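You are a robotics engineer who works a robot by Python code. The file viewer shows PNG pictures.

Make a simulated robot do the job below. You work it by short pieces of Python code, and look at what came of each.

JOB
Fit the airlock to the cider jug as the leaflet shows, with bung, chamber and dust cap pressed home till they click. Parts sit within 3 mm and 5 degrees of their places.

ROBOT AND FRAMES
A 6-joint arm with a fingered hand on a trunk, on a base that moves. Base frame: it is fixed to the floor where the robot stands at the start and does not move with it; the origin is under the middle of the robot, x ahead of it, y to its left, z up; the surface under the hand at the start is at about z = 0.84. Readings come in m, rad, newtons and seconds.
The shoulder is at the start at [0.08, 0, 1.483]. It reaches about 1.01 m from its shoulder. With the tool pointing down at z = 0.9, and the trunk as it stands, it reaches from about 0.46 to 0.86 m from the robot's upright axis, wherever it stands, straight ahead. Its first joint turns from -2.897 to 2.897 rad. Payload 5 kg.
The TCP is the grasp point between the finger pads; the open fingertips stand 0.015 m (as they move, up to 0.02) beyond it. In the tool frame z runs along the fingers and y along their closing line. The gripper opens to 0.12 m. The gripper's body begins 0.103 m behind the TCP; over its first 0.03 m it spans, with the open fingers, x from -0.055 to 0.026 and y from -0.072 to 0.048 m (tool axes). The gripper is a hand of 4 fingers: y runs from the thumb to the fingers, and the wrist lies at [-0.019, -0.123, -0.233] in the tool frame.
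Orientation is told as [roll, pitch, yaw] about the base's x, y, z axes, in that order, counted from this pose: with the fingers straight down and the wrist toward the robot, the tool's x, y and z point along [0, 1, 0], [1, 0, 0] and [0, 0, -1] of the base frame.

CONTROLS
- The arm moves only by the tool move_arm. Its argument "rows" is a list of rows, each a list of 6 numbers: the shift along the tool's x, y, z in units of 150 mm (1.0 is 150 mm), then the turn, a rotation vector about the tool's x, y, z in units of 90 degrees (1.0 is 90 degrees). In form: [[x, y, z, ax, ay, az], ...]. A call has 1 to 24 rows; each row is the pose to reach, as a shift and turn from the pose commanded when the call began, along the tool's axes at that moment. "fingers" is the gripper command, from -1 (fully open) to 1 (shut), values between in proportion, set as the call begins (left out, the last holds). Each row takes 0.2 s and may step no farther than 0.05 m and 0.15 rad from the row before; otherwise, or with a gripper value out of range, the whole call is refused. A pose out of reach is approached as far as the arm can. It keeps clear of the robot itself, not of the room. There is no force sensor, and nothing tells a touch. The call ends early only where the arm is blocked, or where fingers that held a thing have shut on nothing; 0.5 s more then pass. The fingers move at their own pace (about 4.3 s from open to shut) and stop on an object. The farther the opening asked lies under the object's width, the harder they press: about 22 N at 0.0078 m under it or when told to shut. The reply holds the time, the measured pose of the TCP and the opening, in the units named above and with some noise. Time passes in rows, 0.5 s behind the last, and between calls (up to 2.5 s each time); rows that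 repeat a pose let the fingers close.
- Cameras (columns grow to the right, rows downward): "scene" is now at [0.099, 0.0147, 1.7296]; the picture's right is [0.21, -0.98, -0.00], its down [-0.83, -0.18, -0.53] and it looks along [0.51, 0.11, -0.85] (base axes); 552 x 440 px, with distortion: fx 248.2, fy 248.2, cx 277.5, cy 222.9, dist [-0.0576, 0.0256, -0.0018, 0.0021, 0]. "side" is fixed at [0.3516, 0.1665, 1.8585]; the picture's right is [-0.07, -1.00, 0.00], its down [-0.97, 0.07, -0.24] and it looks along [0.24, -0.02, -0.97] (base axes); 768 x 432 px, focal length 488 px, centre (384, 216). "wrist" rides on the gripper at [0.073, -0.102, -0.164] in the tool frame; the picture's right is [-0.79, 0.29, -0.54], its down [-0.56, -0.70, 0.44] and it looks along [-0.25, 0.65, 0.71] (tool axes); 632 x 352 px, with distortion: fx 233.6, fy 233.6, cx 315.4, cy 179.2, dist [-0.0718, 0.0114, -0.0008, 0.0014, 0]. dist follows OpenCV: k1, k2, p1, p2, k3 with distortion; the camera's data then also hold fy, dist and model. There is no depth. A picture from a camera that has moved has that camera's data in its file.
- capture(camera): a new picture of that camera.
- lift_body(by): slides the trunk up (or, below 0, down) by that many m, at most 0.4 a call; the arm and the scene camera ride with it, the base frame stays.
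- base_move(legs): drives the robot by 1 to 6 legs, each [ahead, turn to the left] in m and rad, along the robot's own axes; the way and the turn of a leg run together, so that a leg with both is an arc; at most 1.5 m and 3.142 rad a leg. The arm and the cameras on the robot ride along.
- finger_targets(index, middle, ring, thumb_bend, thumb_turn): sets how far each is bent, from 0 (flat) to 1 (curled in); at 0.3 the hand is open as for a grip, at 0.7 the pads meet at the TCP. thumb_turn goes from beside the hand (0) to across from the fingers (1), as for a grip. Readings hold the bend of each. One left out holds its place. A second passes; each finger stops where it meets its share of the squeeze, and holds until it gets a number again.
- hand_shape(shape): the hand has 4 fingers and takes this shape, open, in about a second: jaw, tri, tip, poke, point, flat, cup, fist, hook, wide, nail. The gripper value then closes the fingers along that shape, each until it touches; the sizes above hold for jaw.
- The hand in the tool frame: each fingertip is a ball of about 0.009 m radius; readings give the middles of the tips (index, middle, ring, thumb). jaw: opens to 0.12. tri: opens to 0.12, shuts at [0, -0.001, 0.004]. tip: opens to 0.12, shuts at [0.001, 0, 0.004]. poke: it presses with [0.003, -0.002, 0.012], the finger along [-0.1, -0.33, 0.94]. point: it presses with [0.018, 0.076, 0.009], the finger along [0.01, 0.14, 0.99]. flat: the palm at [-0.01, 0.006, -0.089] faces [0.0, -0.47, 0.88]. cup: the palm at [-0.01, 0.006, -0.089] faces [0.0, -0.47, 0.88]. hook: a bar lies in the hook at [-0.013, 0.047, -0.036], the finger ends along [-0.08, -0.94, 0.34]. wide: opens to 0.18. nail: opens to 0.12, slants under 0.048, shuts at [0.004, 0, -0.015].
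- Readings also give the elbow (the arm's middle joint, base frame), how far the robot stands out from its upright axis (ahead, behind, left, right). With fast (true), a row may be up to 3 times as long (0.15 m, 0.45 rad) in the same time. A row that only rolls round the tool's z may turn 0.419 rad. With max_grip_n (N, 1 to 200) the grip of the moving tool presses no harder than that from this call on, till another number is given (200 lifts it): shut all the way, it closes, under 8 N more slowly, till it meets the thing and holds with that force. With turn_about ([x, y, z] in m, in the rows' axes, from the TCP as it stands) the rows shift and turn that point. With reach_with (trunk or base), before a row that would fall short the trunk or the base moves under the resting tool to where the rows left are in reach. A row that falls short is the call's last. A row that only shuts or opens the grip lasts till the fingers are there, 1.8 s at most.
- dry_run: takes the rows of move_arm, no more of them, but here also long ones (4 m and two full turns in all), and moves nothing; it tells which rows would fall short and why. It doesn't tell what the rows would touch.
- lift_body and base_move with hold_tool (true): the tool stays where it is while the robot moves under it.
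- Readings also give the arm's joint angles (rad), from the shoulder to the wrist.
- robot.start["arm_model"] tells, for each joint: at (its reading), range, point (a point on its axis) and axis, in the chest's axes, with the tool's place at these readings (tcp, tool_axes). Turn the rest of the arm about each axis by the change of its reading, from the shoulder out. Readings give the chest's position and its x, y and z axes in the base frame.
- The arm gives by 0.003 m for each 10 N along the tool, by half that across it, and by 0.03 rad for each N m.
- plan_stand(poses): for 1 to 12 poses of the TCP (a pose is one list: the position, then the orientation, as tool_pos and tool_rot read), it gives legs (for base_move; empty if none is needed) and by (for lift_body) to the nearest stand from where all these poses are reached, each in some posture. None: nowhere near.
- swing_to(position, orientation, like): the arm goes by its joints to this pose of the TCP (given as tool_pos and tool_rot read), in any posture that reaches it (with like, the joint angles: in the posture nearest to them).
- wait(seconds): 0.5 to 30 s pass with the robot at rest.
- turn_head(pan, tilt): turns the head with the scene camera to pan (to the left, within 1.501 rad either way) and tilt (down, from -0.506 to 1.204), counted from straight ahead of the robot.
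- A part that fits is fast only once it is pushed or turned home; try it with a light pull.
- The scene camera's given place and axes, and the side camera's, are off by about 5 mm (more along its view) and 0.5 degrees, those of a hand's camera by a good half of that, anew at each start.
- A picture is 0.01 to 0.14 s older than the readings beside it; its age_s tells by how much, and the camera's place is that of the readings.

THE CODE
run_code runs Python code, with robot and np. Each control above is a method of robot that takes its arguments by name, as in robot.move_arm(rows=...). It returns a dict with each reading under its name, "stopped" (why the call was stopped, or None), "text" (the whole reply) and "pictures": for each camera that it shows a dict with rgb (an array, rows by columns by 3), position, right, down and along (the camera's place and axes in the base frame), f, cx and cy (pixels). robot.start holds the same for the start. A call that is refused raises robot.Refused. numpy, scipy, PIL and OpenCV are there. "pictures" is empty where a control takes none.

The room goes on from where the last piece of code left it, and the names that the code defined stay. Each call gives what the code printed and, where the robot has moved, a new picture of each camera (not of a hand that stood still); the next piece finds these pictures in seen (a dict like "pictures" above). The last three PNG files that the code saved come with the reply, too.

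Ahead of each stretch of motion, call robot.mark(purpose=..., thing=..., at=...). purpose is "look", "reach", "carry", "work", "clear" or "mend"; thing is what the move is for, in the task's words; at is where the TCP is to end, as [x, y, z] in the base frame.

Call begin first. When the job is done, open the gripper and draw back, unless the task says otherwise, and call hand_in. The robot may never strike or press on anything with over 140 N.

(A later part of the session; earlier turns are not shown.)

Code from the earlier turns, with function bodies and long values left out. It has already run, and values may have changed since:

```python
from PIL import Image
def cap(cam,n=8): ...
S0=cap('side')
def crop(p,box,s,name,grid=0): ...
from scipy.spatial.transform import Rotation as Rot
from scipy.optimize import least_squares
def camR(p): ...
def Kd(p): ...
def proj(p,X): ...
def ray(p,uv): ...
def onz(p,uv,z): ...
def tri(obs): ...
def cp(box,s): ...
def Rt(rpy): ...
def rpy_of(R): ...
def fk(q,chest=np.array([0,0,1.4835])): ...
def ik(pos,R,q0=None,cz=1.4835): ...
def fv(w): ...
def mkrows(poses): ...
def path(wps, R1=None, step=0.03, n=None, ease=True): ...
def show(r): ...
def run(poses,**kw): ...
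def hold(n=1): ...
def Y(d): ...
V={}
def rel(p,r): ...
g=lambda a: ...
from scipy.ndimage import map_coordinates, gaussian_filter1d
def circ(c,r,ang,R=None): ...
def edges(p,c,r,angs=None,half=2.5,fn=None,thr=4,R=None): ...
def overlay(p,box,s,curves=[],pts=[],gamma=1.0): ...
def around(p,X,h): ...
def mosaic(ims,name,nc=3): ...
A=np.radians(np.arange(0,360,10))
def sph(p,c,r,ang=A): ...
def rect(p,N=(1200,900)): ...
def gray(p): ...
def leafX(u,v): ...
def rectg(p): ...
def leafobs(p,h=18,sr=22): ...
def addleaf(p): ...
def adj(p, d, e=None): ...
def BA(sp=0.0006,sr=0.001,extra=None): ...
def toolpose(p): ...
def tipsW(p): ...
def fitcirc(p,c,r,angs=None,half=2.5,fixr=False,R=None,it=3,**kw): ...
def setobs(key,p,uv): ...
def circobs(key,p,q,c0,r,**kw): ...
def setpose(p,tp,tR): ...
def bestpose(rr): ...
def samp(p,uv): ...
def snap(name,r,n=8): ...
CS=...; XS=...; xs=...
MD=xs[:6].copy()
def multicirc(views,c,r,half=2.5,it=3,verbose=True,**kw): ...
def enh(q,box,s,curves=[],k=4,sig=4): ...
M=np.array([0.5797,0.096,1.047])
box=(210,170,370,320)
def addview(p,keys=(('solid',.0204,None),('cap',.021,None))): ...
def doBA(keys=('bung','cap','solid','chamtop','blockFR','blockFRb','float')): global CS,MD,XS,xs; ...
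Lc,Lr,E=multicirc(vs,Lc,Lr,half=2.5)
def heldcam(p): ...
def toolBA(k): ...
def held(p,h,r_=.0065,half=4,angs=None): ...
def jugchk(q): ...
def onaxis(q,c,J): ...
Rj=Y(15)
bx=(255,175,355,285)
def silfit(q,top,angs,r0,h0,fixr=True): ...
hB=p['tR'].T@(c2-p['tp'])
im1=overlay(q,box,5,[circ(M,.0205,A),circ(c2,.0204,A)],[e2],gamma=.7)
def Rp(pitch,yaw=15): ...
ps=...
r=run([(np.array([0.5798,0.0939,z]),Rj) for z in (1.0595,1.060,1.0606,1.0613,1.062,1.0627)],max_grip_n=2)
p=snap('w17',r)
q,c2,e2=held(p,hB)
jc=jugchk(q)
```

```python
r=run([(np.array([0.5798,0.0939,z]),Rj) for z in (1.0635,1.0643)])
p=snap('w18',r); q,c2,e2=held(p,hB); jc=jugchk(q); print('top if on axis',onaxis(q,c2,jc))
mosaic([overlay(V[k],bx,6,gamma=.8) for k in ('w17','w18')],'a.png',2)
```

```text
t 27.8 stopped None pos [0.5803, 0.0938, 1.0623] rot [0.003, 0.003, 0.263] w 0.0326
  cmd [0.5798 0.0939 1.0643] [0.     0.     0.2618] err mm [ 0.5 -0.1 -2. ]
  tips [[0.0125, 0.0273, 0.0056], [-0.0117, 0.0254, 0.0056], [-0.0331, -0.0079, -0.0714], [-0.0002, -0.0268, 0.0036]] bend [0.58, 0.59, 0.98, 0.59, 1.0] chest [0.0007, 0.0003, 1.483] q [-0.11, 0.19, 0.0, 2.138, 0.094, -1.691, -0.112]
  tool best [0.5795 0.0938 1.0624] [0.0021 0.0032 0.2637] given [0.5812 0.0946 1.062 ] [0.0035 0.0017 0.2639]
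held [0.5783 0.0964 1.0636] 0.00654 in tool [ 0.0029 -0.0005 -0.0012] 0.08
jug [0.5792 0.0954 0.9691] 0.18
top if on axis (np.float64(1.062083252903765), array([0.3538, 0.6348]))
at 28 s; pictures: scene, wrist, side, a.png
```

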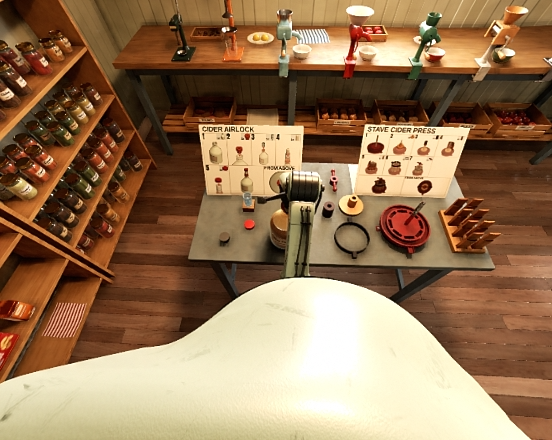

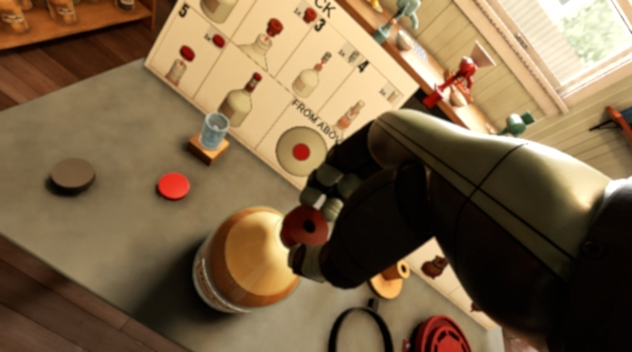

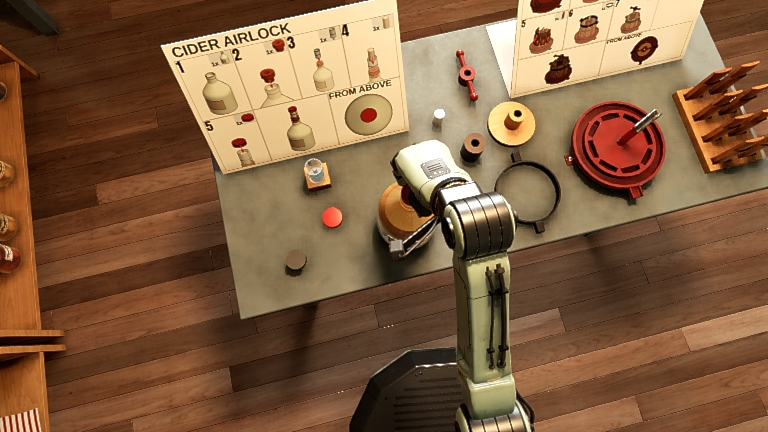

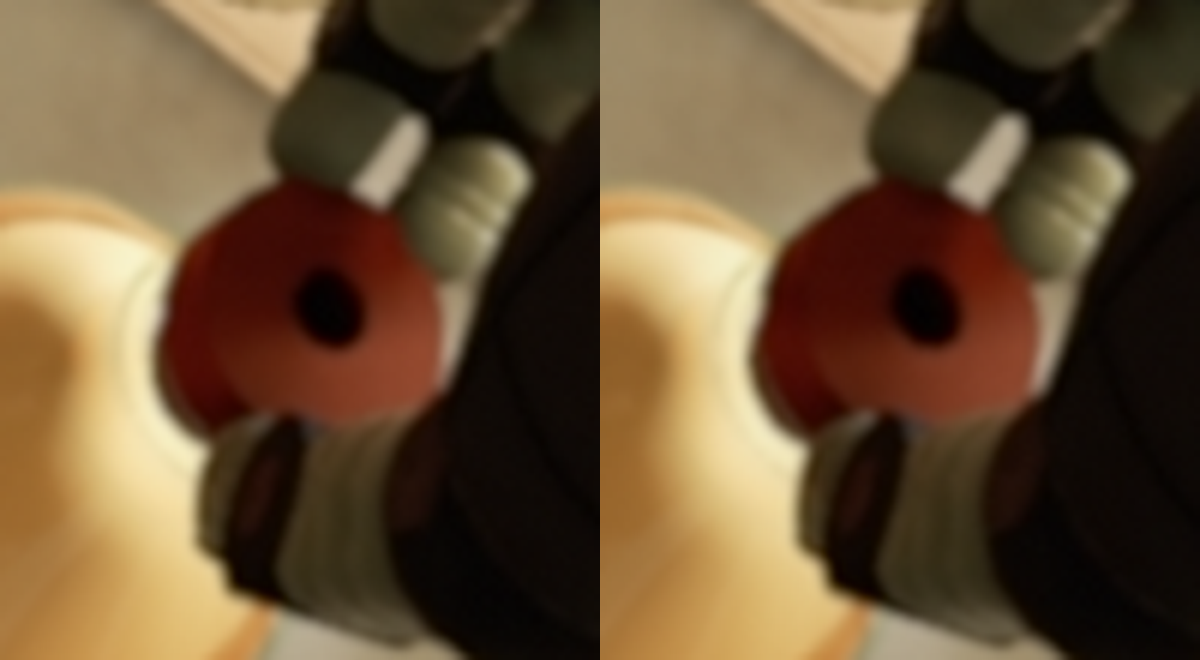

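```python
def ridge(p,c,r,angs=None,half=2.5,R=None,sign=1,sg=5):
    if angs is None: angs=np.arange(0,360,8)
    a=np.radians(np.array(angs,float)); uv=proj(p,circ(c,r,a,R)); t=proj(p,circ(c,r,a+.01,R))-uv
    n=np.c_[t[:,1],-t[:,0]]; n/=np.linalg.norm(n,axis=1)[:,None]
    s=np.arange(-half-2,half+2.01,.1); pr=samp(p,uv[:,None]+s[None,:,None]*n[:,None])
    m=-sign*gaussian_filter1d(pr[...,2],sg,axis=1,order=2,mode='nearest',truncate=6)[:,20:-20]; s=s[20:-20]
    i=m.argmax(1); ok=(i>2)&(i<len(s)-3)
    return (uv+s[i][:,None]*n)[ok]
edges0=edges
def withridge(fn,*a,**k):
    global edges
    edges=lambda p,c,r,angs=None,half=2.5,R=None,**kw: ridge(p,c,r,angs,half,R)
    try: return fn(*a,**k)
    finally: edges=edges0
vs=[(CS[k],None) for k in ('w0','w1','w2','w3','w4','w7','S')]
Ct,Cr,E=withridge(multicirc,vs,XS['chamtop'],.0165)
for q_,_ in vs: print(q_['name'],withridge(fitcirc,q_,Ct,Cr)[:2])
mosaic([overlay(q_,around(q_,Ct-[0,0,.03],36),6,[circ(Ct,.018,A),circ(np.r_[Ct[:2],XS['blockFR'][2]],.018,A)],[e]) for (q_,_),e in zip(vs,E)][:6],'a.png',3)
mosaic([overlay(q_,around(q_,Ct-[0,0,.03],36),9) for q_ in (CS['w0'],CS['w1'],CS['w3'],CS['w4'])],'b.png',2)
im=Image.fromarray(rect(V['w4'])).crop((660,80,1180,480)).resize((1040,800),Image.LANCZOS); im2=Image.fromarray(rect(S0)).crop((650,60,1170,460)).resize((1040,800),Image.LANCZOS)
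mosaic([im,im2],'c.png',1)
```

```text
[0.6871 0.2792 0.928 ] 0.01669 [(44, 0.09), (45, 0.09), (45, 0.1), (45, 0.17), (45, 0.28), (44, 0.11), (45, 0.1)]
w0 (array([0.6873, 0.2792, 0.928 ]), np.float64(0.016690034578453923))
w1 (array([0.6871, 0.2792, 0.928 ]), np.float64(0.016595753353203617))
w2 (array([0.6869, 0.2789, 0.928 ]), np.float64(0.016802883610827508))
w3 (array([0.6871, 0.2793, 0.928 ]), np.float64(0.016695006159647023))
w4 (array([0.6873, 0.2793, 0.928 ]), np.float64(0.016838040938330853))
w7 (array([0.6868, 0.2792, 0.928 ]), np.float64(0.01664439481351168))
S (array([0.6872, 0.2794, 0.928 ]), np.float64(0.016707285326432002))
at 28 s; pictures: a.png, b.png, c.png
```

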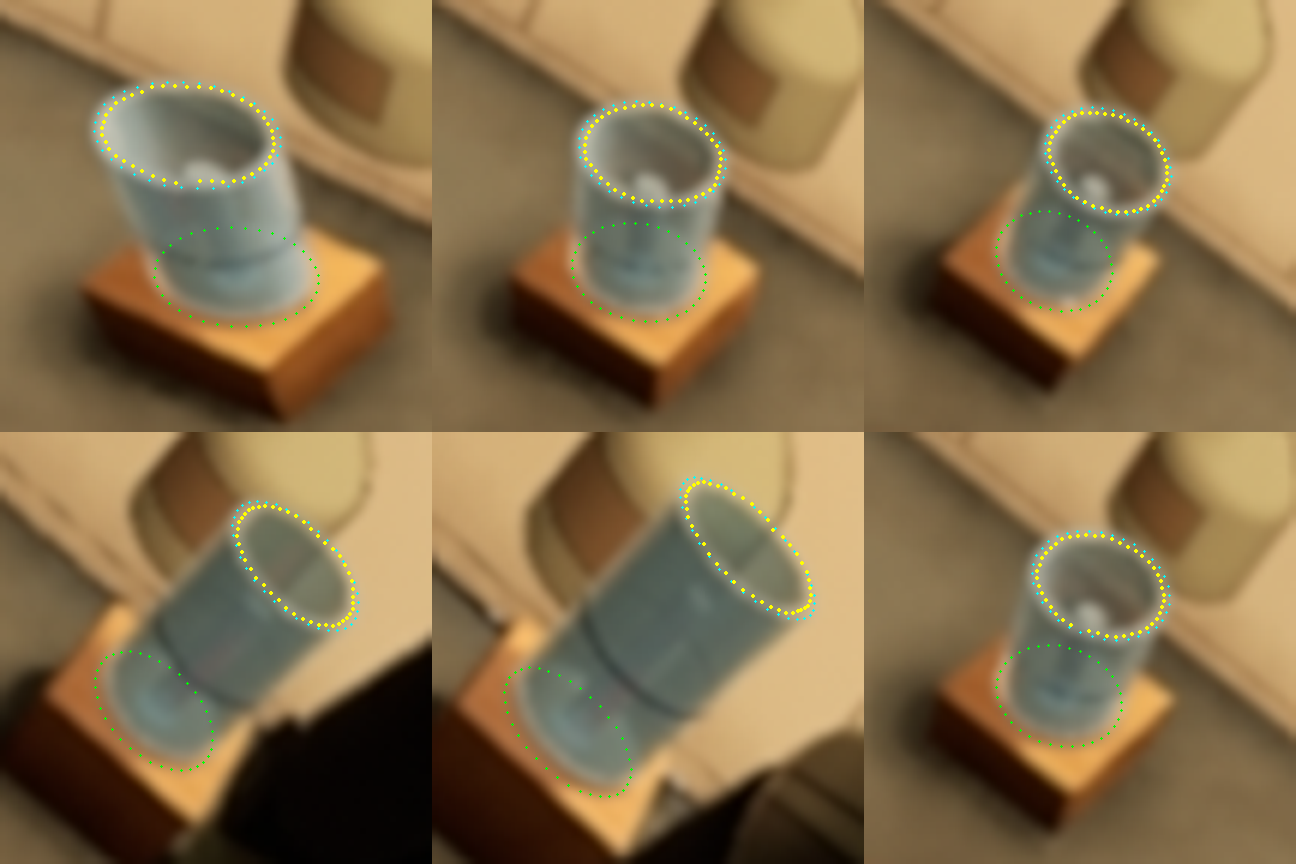

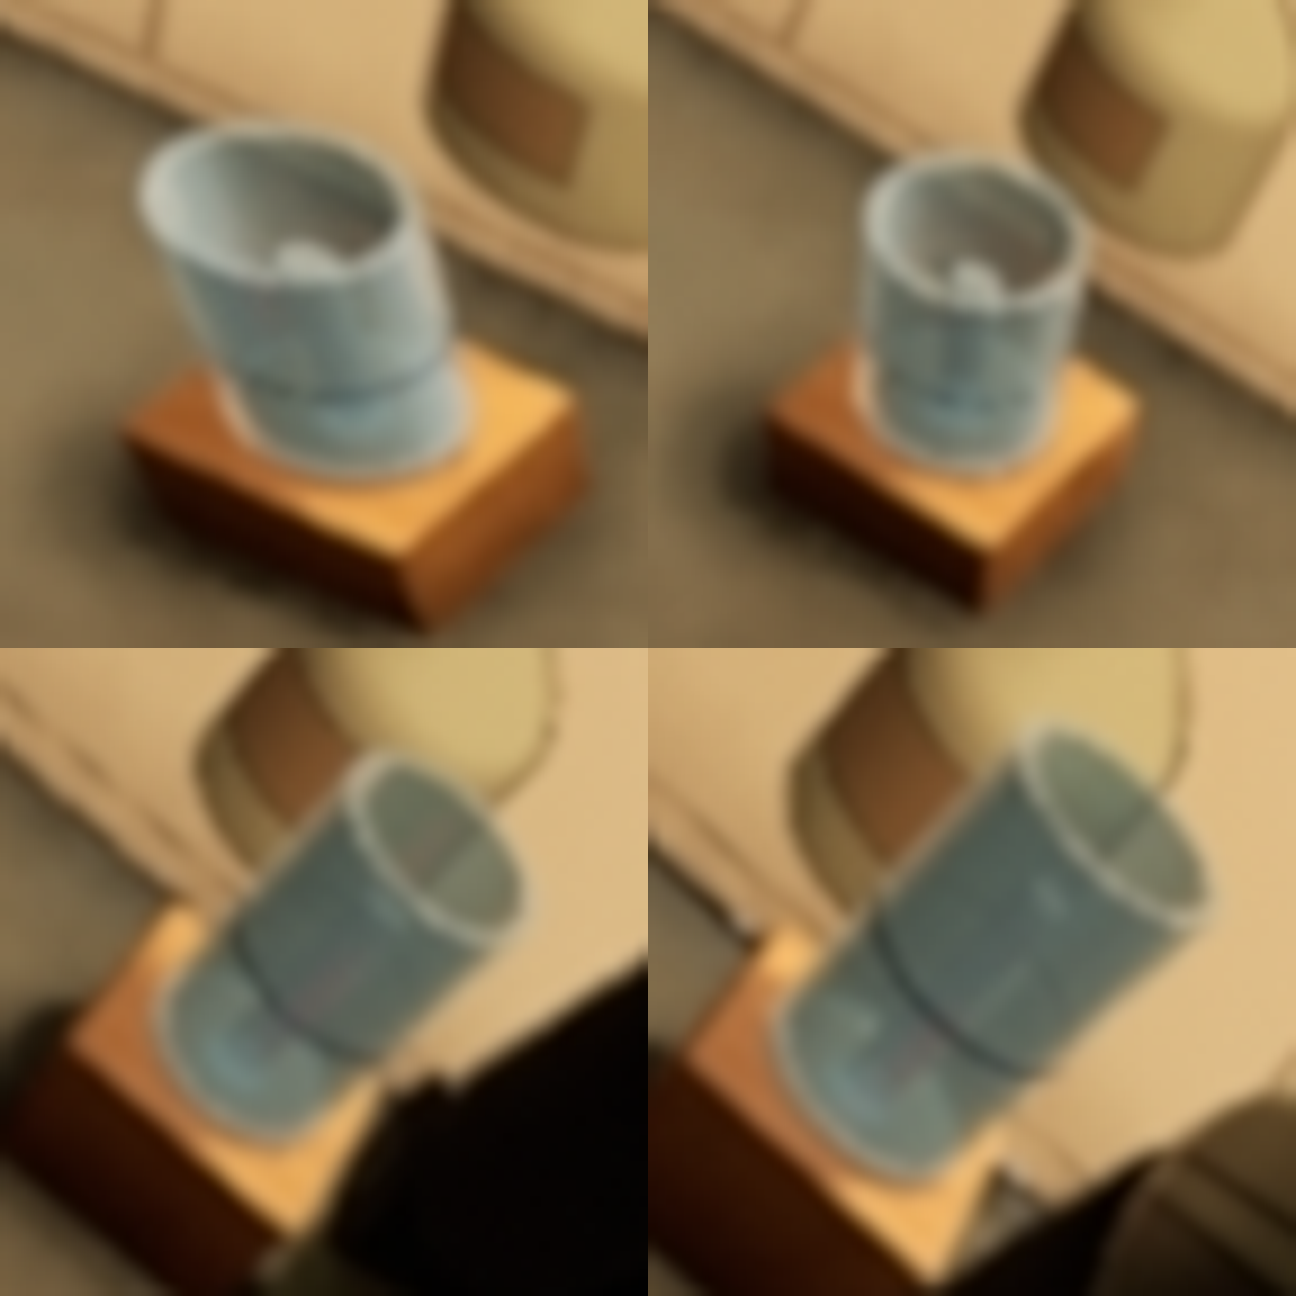

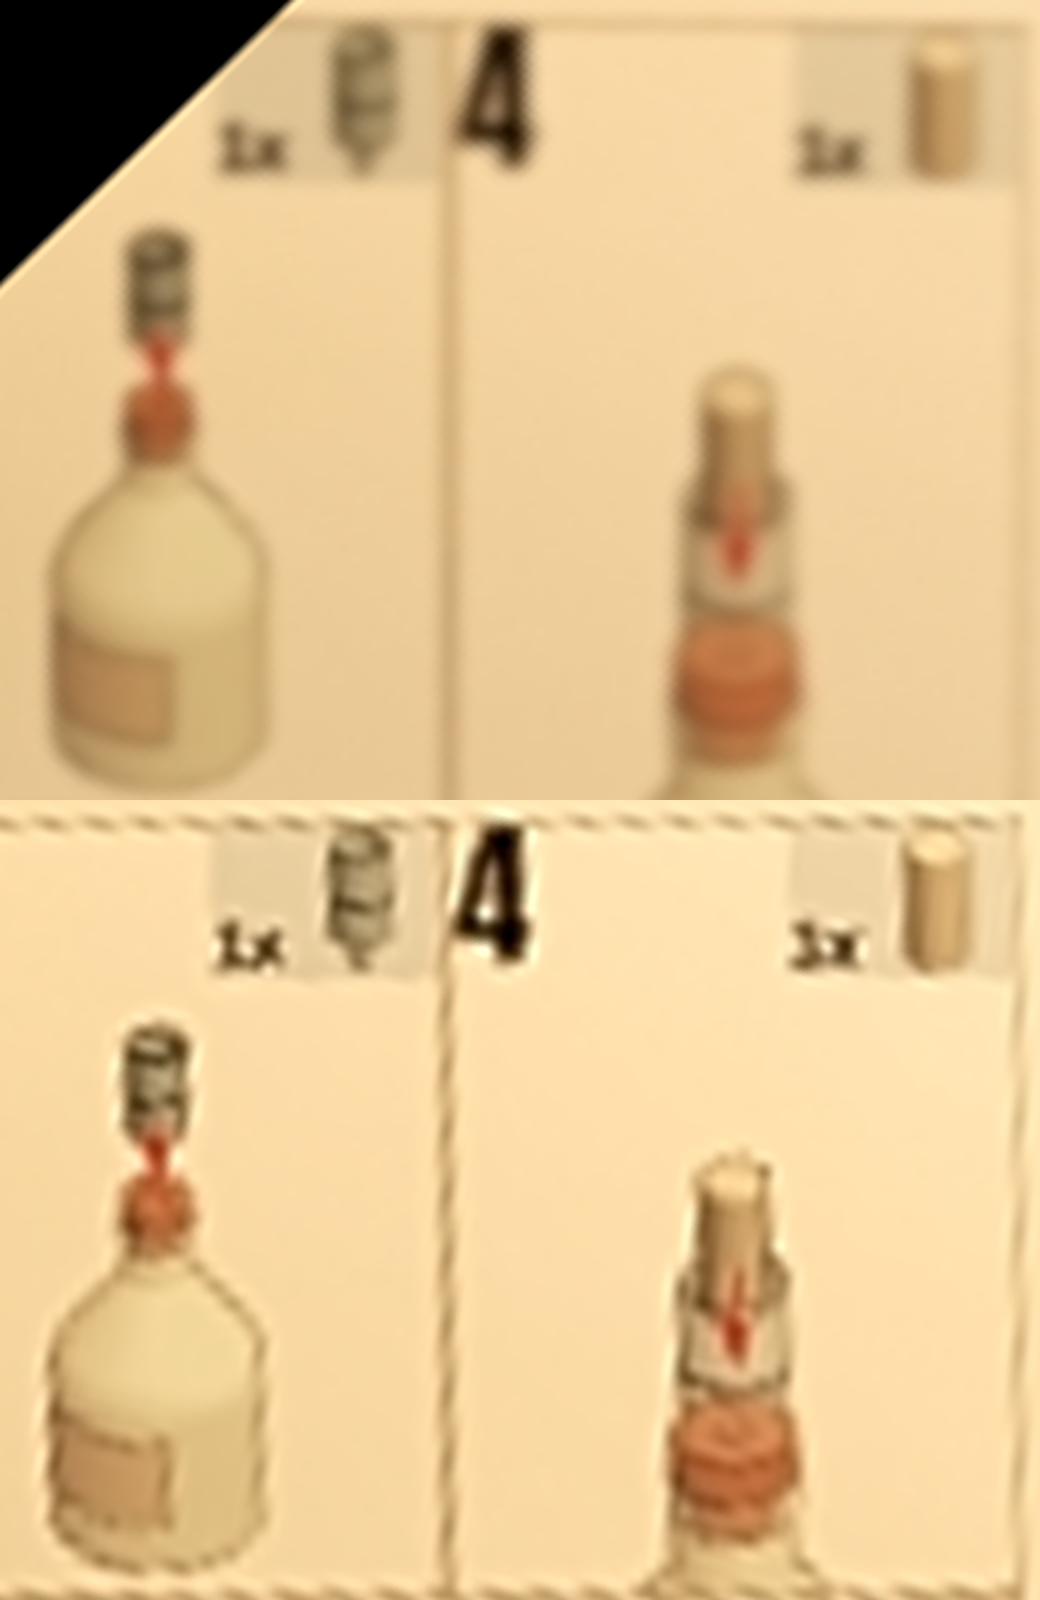

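```python
robot.mark(purpose='clear',thing='bung',at=[0.581,0.097,1.09])
ps=hold(1)+[(np.array([0.5798,0.0939,1.066]),Rj),(np.array([0.580,0.0945,1.075]),Rj),(np.array([0.581,0.097,1.09]),Rj)]
r=run(ps,fingers=fv(0.062),max_grip_n=200)
p=snap('w19',r)
robot.mark(purpose='reach',thing='chamber',at=[0.687,0.279,0.911])
r=run(path([(0.64,0.20,1.10),(0.687,0.2785,1.05),(0.687,0.2785,0.952)],step=0.032))
p=snap('w20',r); S2=cap('side'); C2=cap('scene')
q=adj(p,MD)
c,rr,e,m=withridge(fitcirc,q,Ct,Cr); print(c,rr,m,'in tool',p['tR'].T@(c-p['tp']))
SA=adj(S2,xs[6:12]); q19=adj(V['w19'],MD)
Bt,Br,E=multicirc([(SA,None),(q19,np.arange(-60,130,6))],[0.5797,0.096,1.0615],.0204)
print(fitcirc(SA,Bt,.0065)[:2],fitcirc(q19,Bt,.0065)[:2]); jugchk(q19); jugchk(SA)
mosaic([overlay(q,(240,170,360,290),6,[],[e],gamma=.8),overlay(q19,(240,170,360,290),6,[],[E[1]],gamma=.8),overlay(SA,around(SA,Bt,45),8,[],[E[0]])],'a.png',2)
```

```text
t 30.2 stopped None pos [0.5818, 0.0978, 1.0884] rot [0.003, 0.002, 0.263] w 0.0612
  cmd [0.581 0.097 1.09 ] [0.     0.     0.2618] err mm [ 0.8  0.8 -1.6]
  tips [[0.0114, 0.0399, 0.005], [-0.011, 0.0409, 0.0054], [-0.0326, -0.0086, -0.0672], [-0.0001, -0.0417, 0.0039]] bend [0.49, 0.49, 0.95, 0.49, 1.0] chest [0.0002, 0.0003, 1.483] q [-0.117, 0.236, 0.0, 2.168, 0.091, -1.765, -0.099]
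  tool best [0.5811 0.0973 1.0885] [0.0024 0.0021 0.2634] given [0.5821 0.0973 1.0871] [0.0035 0.0011 0.2659]
t 32.7 stopped None pos [0.6875, 0.2775, 0.9508] rot [0.003, 0.003, 0.265] w 0.0612
  cmd [0.687  0.2785 0.952 ] [0.     0.     0.2618] err mm [ 0.5 -1.  -1.2]
  tips [[0.0114, 0.0399, 0.005], [-0.011, 0.0409, 0.0054], [-0.0326, -0.0086, -0.0672], [0.0, -0.0412, 0.0036]] bend [0.49, 0.49, 0.95, 0.49, 1.0] chest [-0.0, 0.0003, 1.483] q [-0.429, 0.435, 0.0, 1.407, -0.103, -1.206, 0.169]
  tool best [0.6878 0.2777 0.9508] [0.0024 0.0024 0.2654] given [0.6891 0.2786 0.9491] [0.0034 0.002  0.2672]
[0.6866 0.2795 0.928 ] 0.016829286976467395 0.09327870875964345 in tool [ 0.0019 -0.0006  0.0228]
[0.5794 0.096  1.0604] 0.02198 [(45, 0.47), (32, 0.31)]
(array([0.5808, 0.0956, 1.0604]), np.float64(0.00606916325671253)) (array([0.5811, 0.0958, 1.0604]), np.float64(0.006524308259502081))
jug [0.5796 0.0961 0.9691] 0.16
jug [0.5795 0.0957 0.9691] 0.39
at 33 s; pictures: scene, wrist, side, a.png
```

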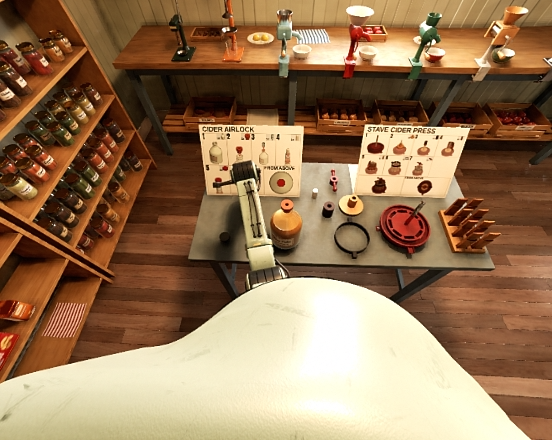

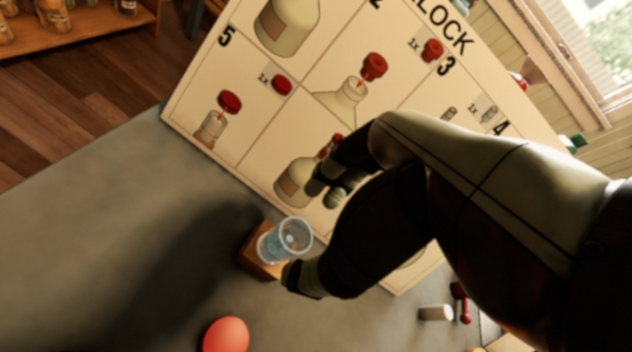

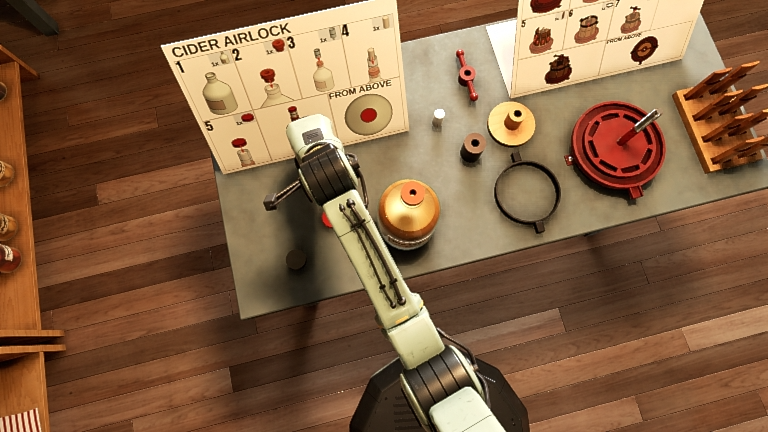

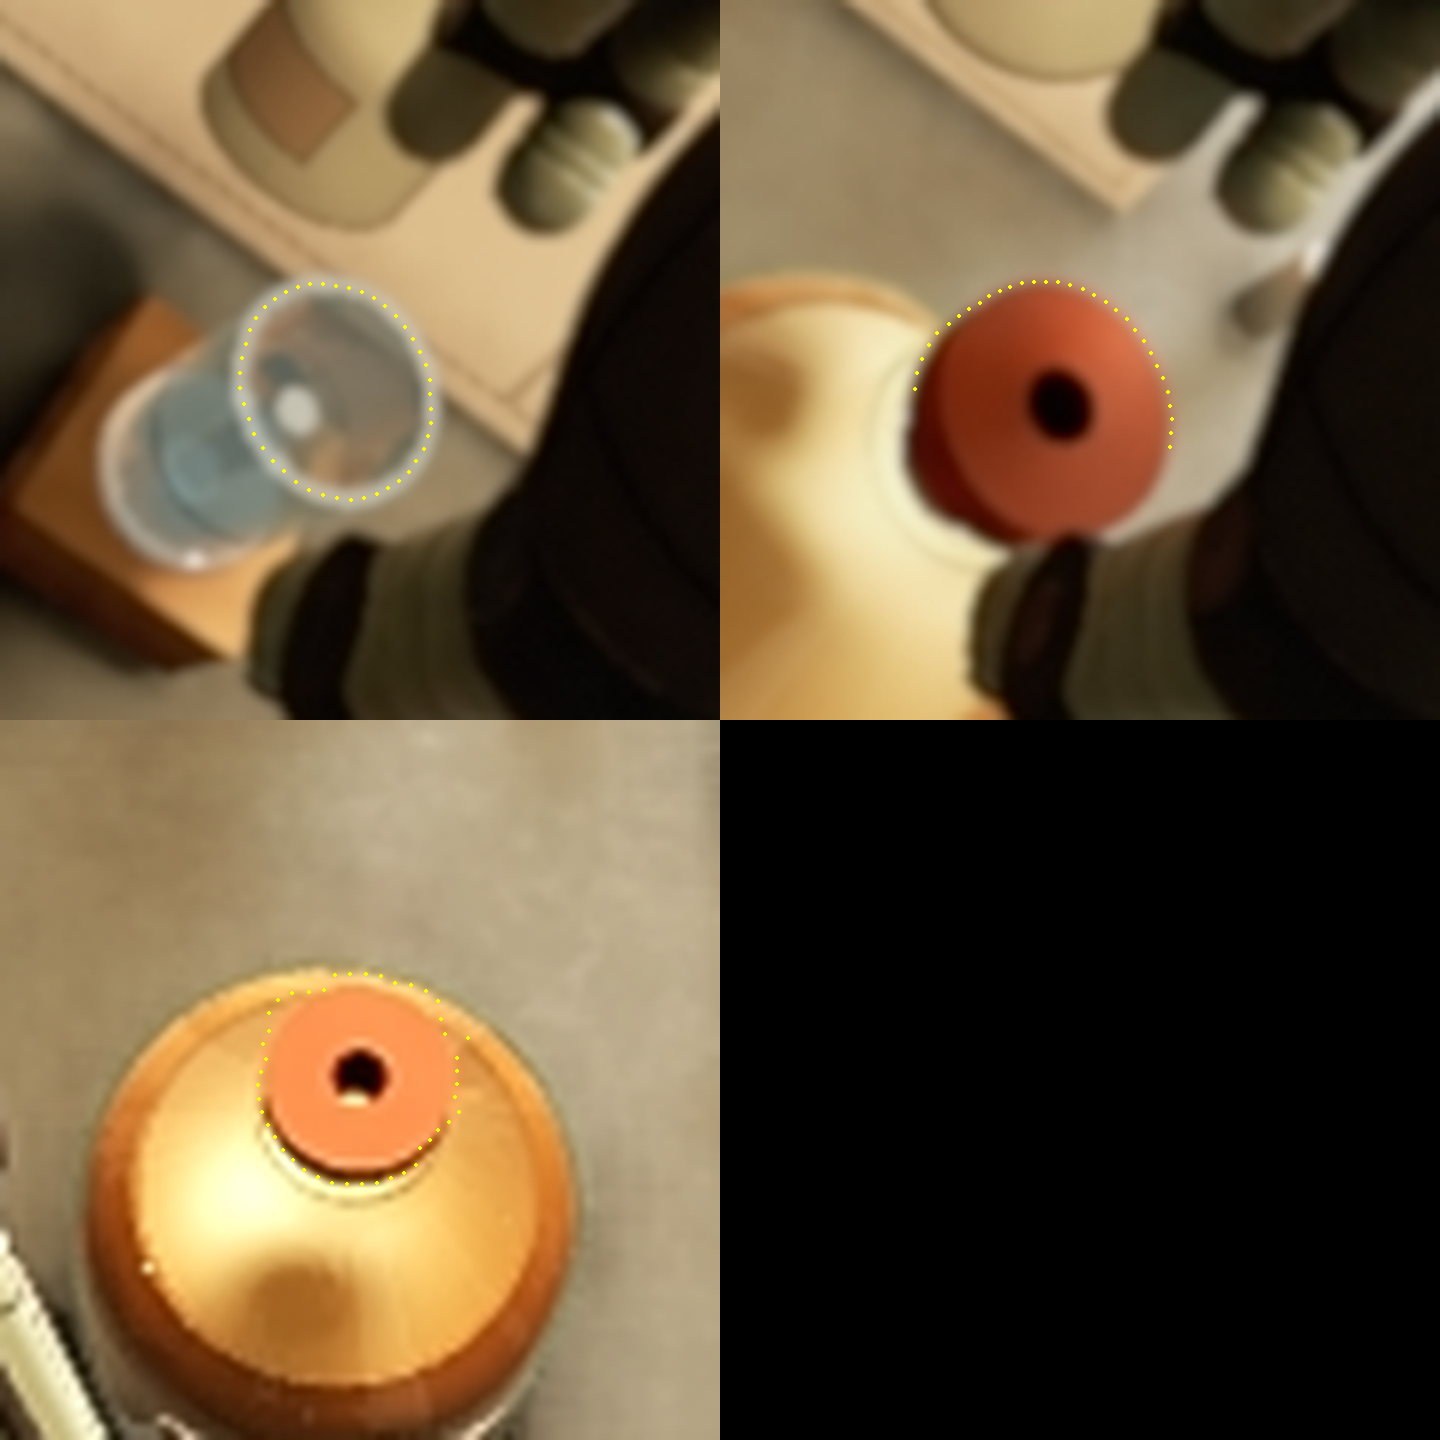

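```python
r=run(path([(0.687,0.279,0.912)],Rt([-0.001,-0.001,np.radians(15)]),n=3),fingers=fv(0.046))
p=snap('w21',r); q=adj(p,MD)
anC=np.arange(0,230,6)
c,rr,e,m=withridge(fitcirc,q,Ct,Cr,angs=anC); hC=p['tR'].T@(c-p['tp']); print(c,rr,m,'in tool',hC)
im1=overlay(q,(245,170,365,290),6,[circ(c-[0,0,.056],.0175,A)],[e],gamma=.7)
if m<0.25 and abs(rr-Cr)<.0008 and abs(hC[0]-.001)<.0015 and abs(hC[1])<.002:
    r=run(hold(1),fingers=1)
    p=snap('w22',r); q=adj(p,MD)
    c,rr,e,m=withridge(fitcirc,q,Ct,Cr,angs=anC); hC=p['tR'].T@(c-p['tp']); print(c,rr,m,'in tool',hC)
mosaic([im1,overlay(q,(245,170,365,290),6,[circ(c-[0,0,.056],.0175,A)],[e],gamma=.7)],'a.png')
```

```text
t 33.7 stopped None pos [0.6877, 0.2777, 0.9103] rot [0.003, 0.002, 0.263] w 0.0469
  cmd [0.687 0.279 0.912] [-0.001  -0.001   0.2618] err mm [ 0.7 -1.3 -1.7]
  tips [[0.011, 0.0322, 0.0053], [-0.0124, 0.0318, 0.0049], [-0.0329, -0.0079, -0.0653], [0.0003, -0.0328, 0.0022]] bend [0.55, 0.55, 0.95, 0.54, 1.0] chest [0.0001, 0.0004, 1.483] q [-0.429, 0.422, 0.0, 1.309, -0.11, -1.098, 0.185]
  tool best [0.6874 0.2774 0.9102] [0.0023 0.0029 0.2628] given [0.6892 0.2804 0.9111] [0.003  0.0021 0.2673]
[0.6865 0.2791 0.928 ] 0.01671735662425913 0.07424396406318506 in tool [ 0.0019 -0.0005 -0.0178]
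t 35.4 stopped None pos [0.6876, 0.2777, 0.9108] rot [0.004, 0.002, 0.263] w 0.0273
  cmd [0.687 0.279 0.912] [-0.001  -0.001   0.2618] err mm [ 0.6 -1.3 -1.2]
  tips [[0.0115, 0.023, 0.0046], [-0.0117, 0.0215, 0.0027], [-0.033, -0.0085, -0.0721], [-0.0001, -0.0234, 0.002]] bend [0.6, 0.62, 0.99, 0.6, 1.0] chest [-0.0005, 0.0013, 1.483] q [-0.429, 0.422, 0.0, 1.311, -0.11, -1.098, 0.185]
  tool best [0.6876 0.2775 0.9109] [0.003  0.0019 0.2628] given [0.6891 0.2804 0.9116] [0.0034 0.001  0.2673]
[0.6881 0.2801 0.928 ] 0.016516830084188784 0.09391351162190559 in tool [ 0.0024  0.0011 -0.017 ]
at 35 s; pictures: scene, wrist, side, a.png
```

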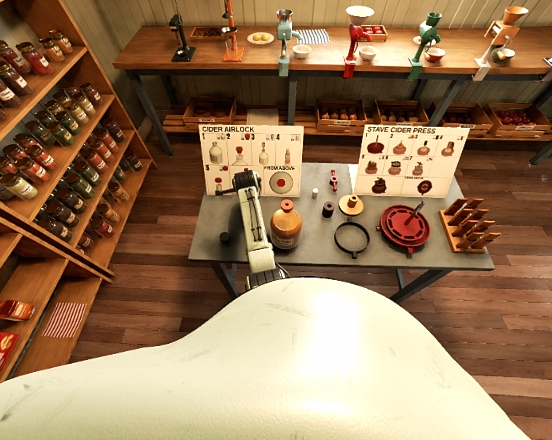

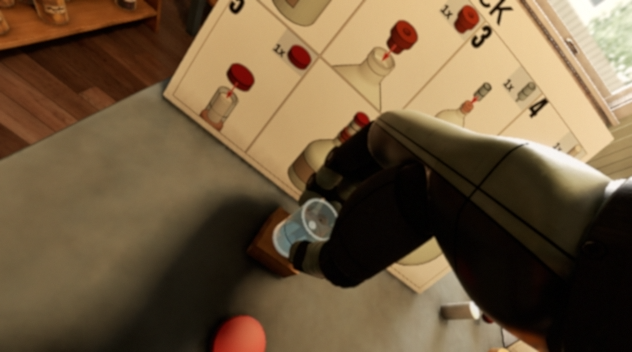

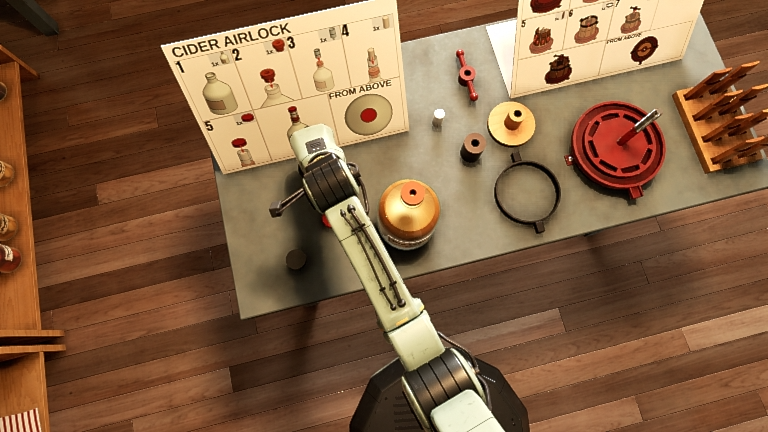

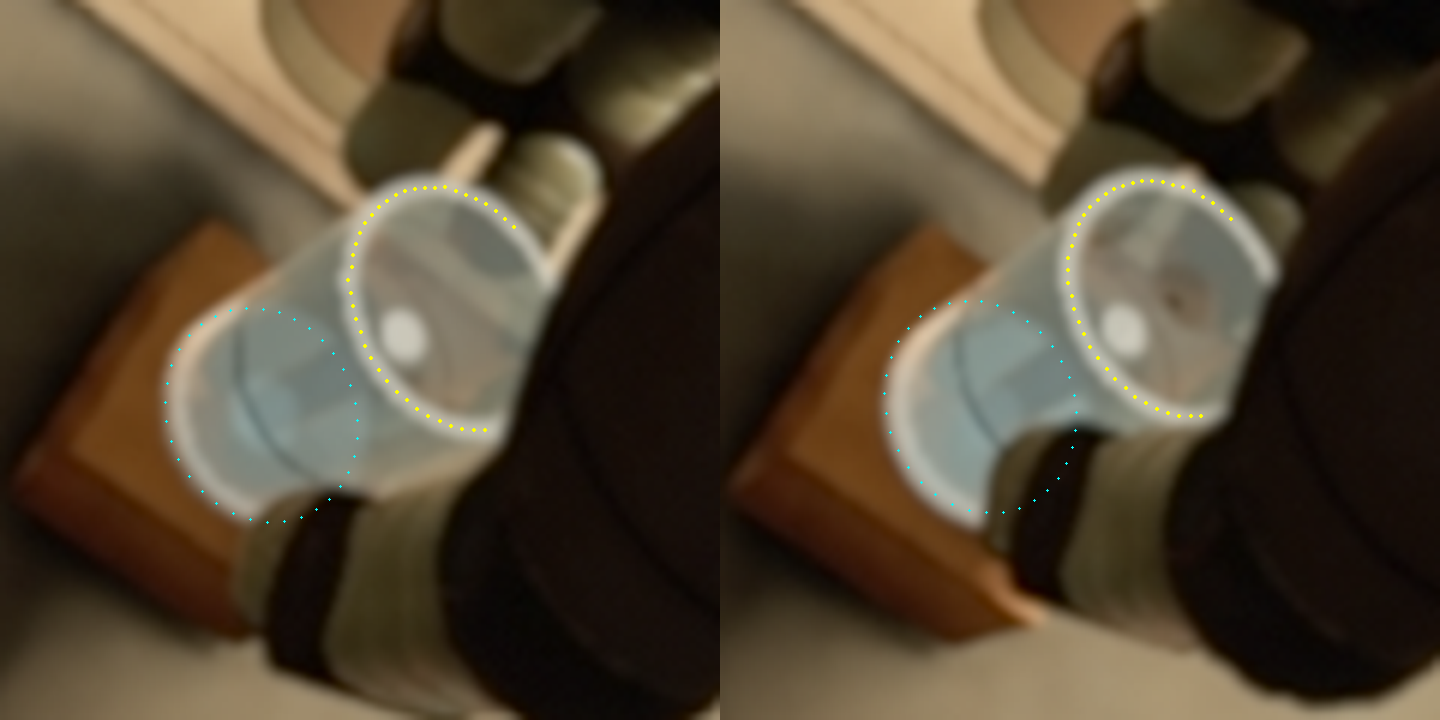

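```python
q21=adj(V['w21'],MD); c21=withridge(fitcirc,q21,Ct,Cr,angs=anC)[0]
anB=np.arange(90,200,5)
e=ridge(q21,c21-[0,0,.055],.016,anB)
s=least_squares(lambda x:(np.hypot(*(onz(q21,e,c21[2]-x[0])[:,:2]-c21[:2]).T)-x[1])*1000,[.055,.016],x_scale=.001); HB,RB=s.x; print('bottom ring',HB,RB,np.abs(s.fun).mean())
ct,rt,et,m=fitcirc(q21,c21-[0,0,.016],.0035); ht=c21[2]-onaxis(q21,ct,c21)[0]; print('tube',ct,rt,ht,onaxis(q21,ct,c21))
def axR(a): return Rot.from_rotvec([-a[1],a[0],0]).as_matrix()   # a = lean of the top toward +x,+y
def champose(q,c,a=(0,0),half=3):
    x=np.r_[c,a]
    for it in range(4):
        R=axR(x[3:]); h=half if it==0 else 2
        e1=ridge(q,x[:3],Cr,anC,h,R); e2=ridge(q,x[:3]-HB*R[:,2],RB,anB,h+(1 if it==0 else 0),R); e3=edges0(q,x[:3]-ht*R[:,2],rt,np.arange(0,360,30),h,R=R)
        def f(x):
            R=axR(x[3:]); o=[]
            for e,hh,r_ in ((e1,0,Cr),(e2,HB,RB),(e3,ht,rt)):
                cc=x[:3]-hh*R[:,2]; v=ray(q,e); t=((cc-q['position'])@R[:,2])/(v@R[:,2]); X=q['position']+v*t[:,None]
                o.append((np.linalg.norm(X-cc,axis=1)-r_)*1000)
            return np.r_[np.concatenate(o),[(x[2]-c[2])*100]*4]
        s=least_squares(f,x,x_scale=[.001]*3+[.02]*2,loss='cauchy',f_scale=.2); x=s.x
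    print('chamber top',x[:3],'lean deg',np.degrees(x[3:]),'res',np.median(np.abs(s.fun)).round(3),len(e1),len(e2),len(e3))
    return x[:3],axR(x[3:])[:,2],[e1,e2,e3]
for k in ('w20','w21','w22'): cc,ax,E=champose(adj(V[k],MD),Ct)
hC=V['w22']['tR'].T@(cc-V['w22']['tp']); aC=V['w22']['tR'].T@ax
robot.mark(purpose='carry',thing='chamber',at=[0.580,0.095,1.10])
r=run(path([(0.6875,0.2792,0.955)],n=5))
p=snap('w23',r); q=adj(p,MD)
cc,ax,E=champose(q,p['tp']+p['tR']@hC,(p['tR']@aC)[:2])
print(hC,aC,'->',p['tR'].T@(cc-p['tp']),p['tR'].T@ax)
overlay(q,(225,170,365,300),7,[],E,gamma=.7).save('a.png')
```

```text
bottom ring 0.052603258132345156 0.016892945513812815 0.07958711123232666
tube [0.6881 0.2785 0.912 ] 0.003363001881083929 0.01387962987699054 (np.float64(0.9140924519125236), array([-0.0111, -0.02  ]))
chamber top [0.6859 0.2797 0.9292] lean deg [-0.0874  0.0003] res 0.096 39 22 12
chamber top [0.6864 0.2791 0.9282] lean deg [0.046  0.1415] res 0.009 39 22 12
chamber top [0.6874 0.2801 0.929 ] lean deg [1.1338 1.576 ] res 0.085 39 22 12
t 36.8 stopped None pos [0.6886, 0.2791, 0.955] rot [0.002, 0.0, 0.264] w 0.0268
  cmd [0.6875 0.2792 0.955 ] [-0.001  -0.001   0.2618] err mm [ 1.1 -0.1  0. ]
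  tips [[0.0123, 0.0229, 0.0058], [-0.0117, 0.0215, 0.0027], [-0.0327, -0.0058, -0.0776], [-0.0001, -0.0234, 0.002]] bend [0.61, 0.62, 1.0, 0.61, 1.0] chest [-0.0004, 0.0013, 1.483] q [-0.431, 0.436, 0.0, 1.414, -0.105, -1.215, 0.173]
  tool best [0.6881 0.2789 0.9543] [0.0022 0.0012 0.2635] given [0.6883 0.2797 0.9539] [0.0017 0.0007 0.2676]
chamber top [0.6878 0.2815 0.9723] lean deg [0.209 1.94 ] res 0.085 39 22 12
[ 0.0026  0.0004 -0.0181] [ 0.0244  0.0243 -0.9994] -> [ 0.0026  0.0004 -0.0179] [ 0.034   0.0111 -0.9994]
at 37 s; pictures: scene, wrist, side, a.png
```

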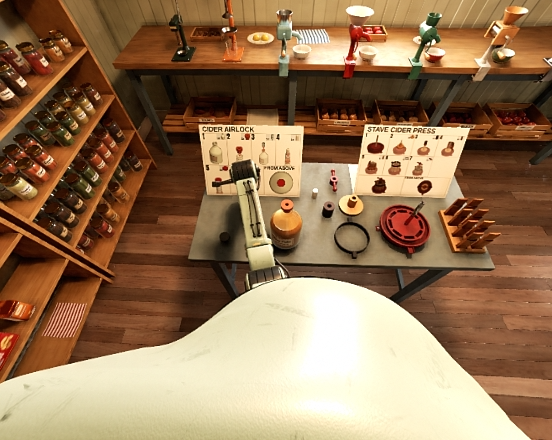

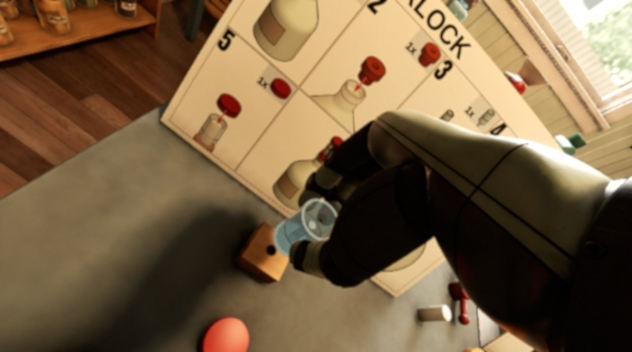

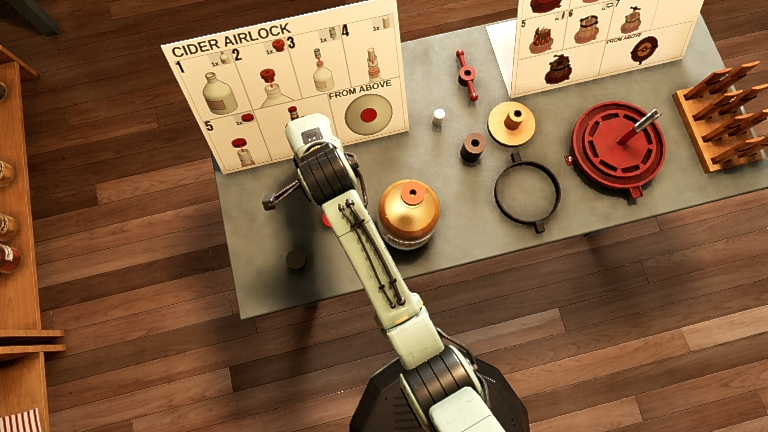

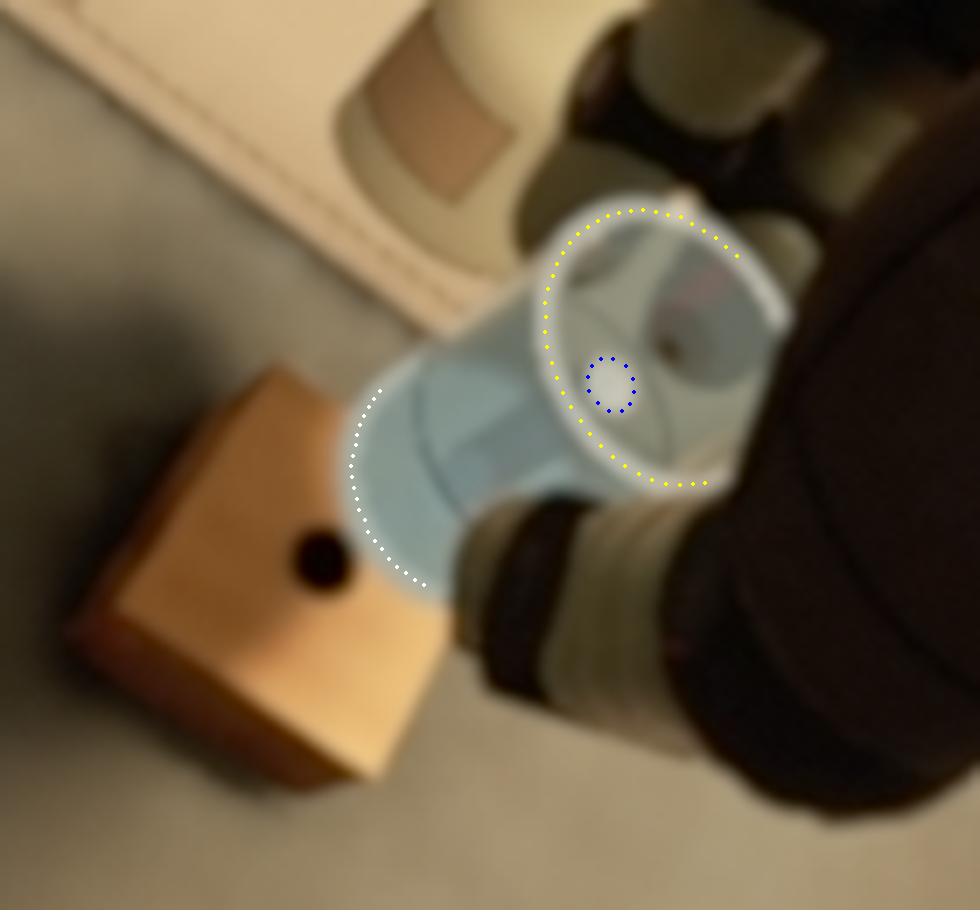

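```python
anL=np.arange(100,175,4)
e=ridge(q21,c21-[0,0,.033],.0177,anL,3,None,-1)
s=least_squares(lambda x:(np.hypot(*(onz(q21,e,c21[2]-x[0])[:,:2]-c21[:2]).T)-.0177)*1000,[.033],x_scale=.001,loss='cauchy',f_scale=.2); HL=s.x[0]; print('line',HL,np.round(s.fun,2))
anS=np.arange(95,205,5)
fnS=lambda g: np.abs(g[...,2])
e=edges0(q21,c21-[0,0,.056],.0175,anS,2.5,fn=fnS)
s=least_squares(lambda x:(np.hypot(*(onz(q21,e,c21[2]-x[0])[:,:2]-c21[:2]).T)-x[1])*1000,[.055,.0175],x_scale=.001); HS,RS=s.x; print('silh',HS,RS,np.abs(s.fun).mean())
def champose(q,c,a=(0,0),half=3,use=(1,1,1,1)):
    x=np.r_[c,a]
    for it in range(4):
        R=axR(x[3:]); h=half if it==0 else 1.8
        e1=ridge(q,x[:3],Cr,anC,h,R); e2=ridge(q,x[:3]-HL*R[:,2],.0177,anL,h,R,-1); e3=edges0(q,x[:3]-ht*R[:,2],rt,np.arange(0,360,30),h,R=R)
        e4=edges0(q,x[:3]-HS*R[:,2],RS,anS,h,R=R)
        def f(x):
            R=axR(x[3:]); o=[]
            for (e,hh,r_),u in zip(((e1,0,Cr),(e2,HL,.0177),(e3,ht,rt),(e4,HS,RS)),use):
                if len(e)<2: continue
                cc=x[:3]-hh*R[:,2]; v=ray(q,e); t=((cc-q['position'])@R[:,2])/(v@R[:,2]); X=q['position']+v*t[:,None]
                o.append((np.linalg.norm(X-cc,axis=1)-r_)*1000*u)
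            return np.r_[np.concatenate(o),[(x[2]-c[2])*200]*10]
        s=least_squares(f,x,x_scale=[.001]*3+[.02]*2,loss='cauchy',f_scale=.2); x=s.x
    print('chamber top',x[:3],'lean deg',np.degrees(x[3:]),'res',np.mean(np.abs(s.fun)).round(3),len(e1),len(e2),len(e3),len(e4))
    return x[:3],axR(x[3:])[:,2],[e1,e2,e3,e4]
hC=np.array([0.0025,0.0008,-0.0175])
for use in ((1,1,1,1),(1,1,1,0)):
  for k in ('w21','w22','w23'):
    p=V[k]; q=adj(p,MD); cc,ax,E=champose(q,p['tp']+p['tR']@hC,use=use); print('   ',k,p['tR'].T@(cc-p['tp']),p['tR'].T@ax,'tip',p['tR'].T@(cc-0.078*ax-p['tp']))
overlay(q,(225,170,365,300),7,[],E,gamma=.7).save('a.png')
print(fitcirc(q,np.r_[Ct[:2],0.8715],.006,half=3)[:2])
```

```text
line 0.029976165799277008 [ 3.24  0.3   0.68  0.21  3.46 -0.1  -0.13  0.02  0.07  0.12  0.16  0.09 -0.08 -0.07 -0.15 -0.15 -0.06  0.02]
silh 0.05261016890214073 0.018153883112435387 0.06450810651616116
chamber top [0.6866 0.2791 0.9279] lean deg [ 0.1479 -0.0385] res 0.084 39 19 12 22
    w21 [ 0.0019 -0.0004 -0.0177] [ 0.001  -0.0006 -1.    ] tip [ 0.0018 -0.0004  0.0603]
chamber top [0.6873 0.2801 0.9291] lean deg [1.6209 1.556 ] res 0.159 39 18 12 22
    w22 [ 0.0026  0.0004 -0.0182] [ 0.0219  0.0325 -0.9992] tip [ 0.0009 -0.0022  0.0598]
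chamber top [0.6874 0.2816 0.9727] lean deg [0.9967 1.9534] res 0.209 39 19 12 22
    w23 [ 0.0028  0.0001 -0.0184] [ 0.0306  0.0245 -0.9992] tip [ 0.0004 -0.0018  0.0596]
chamber top [0.6866 0.2791 0.9279] lean deg [0.0341 0.0046] res 0.063 39 19 12 22
    w21 [ 0.0018 -0.0004 -0.0176] [ 0.0023 -0.0023 -1.    ] tip [ 0.0017 -0.0002  0.0604]
chamber top [0.6878 0.28   0.9285] lean deg [0.8676 1.5737] res 0.073 39 18 12 22
    w22 [ 0.0024  0.0008 -0.0176] [ 0.0256  0.0198 -0.9995] tip [ 0.0004 -0.0008  0.0604]
chamber top [0.688  0.2815 0.9719] lean deg [0.0536 1.6824] res 0.086 39 18 12 22
    w23 [ 0.0025  0.0006 -0.0176] [ 0.0303  0.0074 -0.9995] tip [0.0001 0.     0.0603]
(array([0.6866, 0.2791, 0.8715]), np.float64(0.006472704974498818))
at 37 s; pictures: a.png
```

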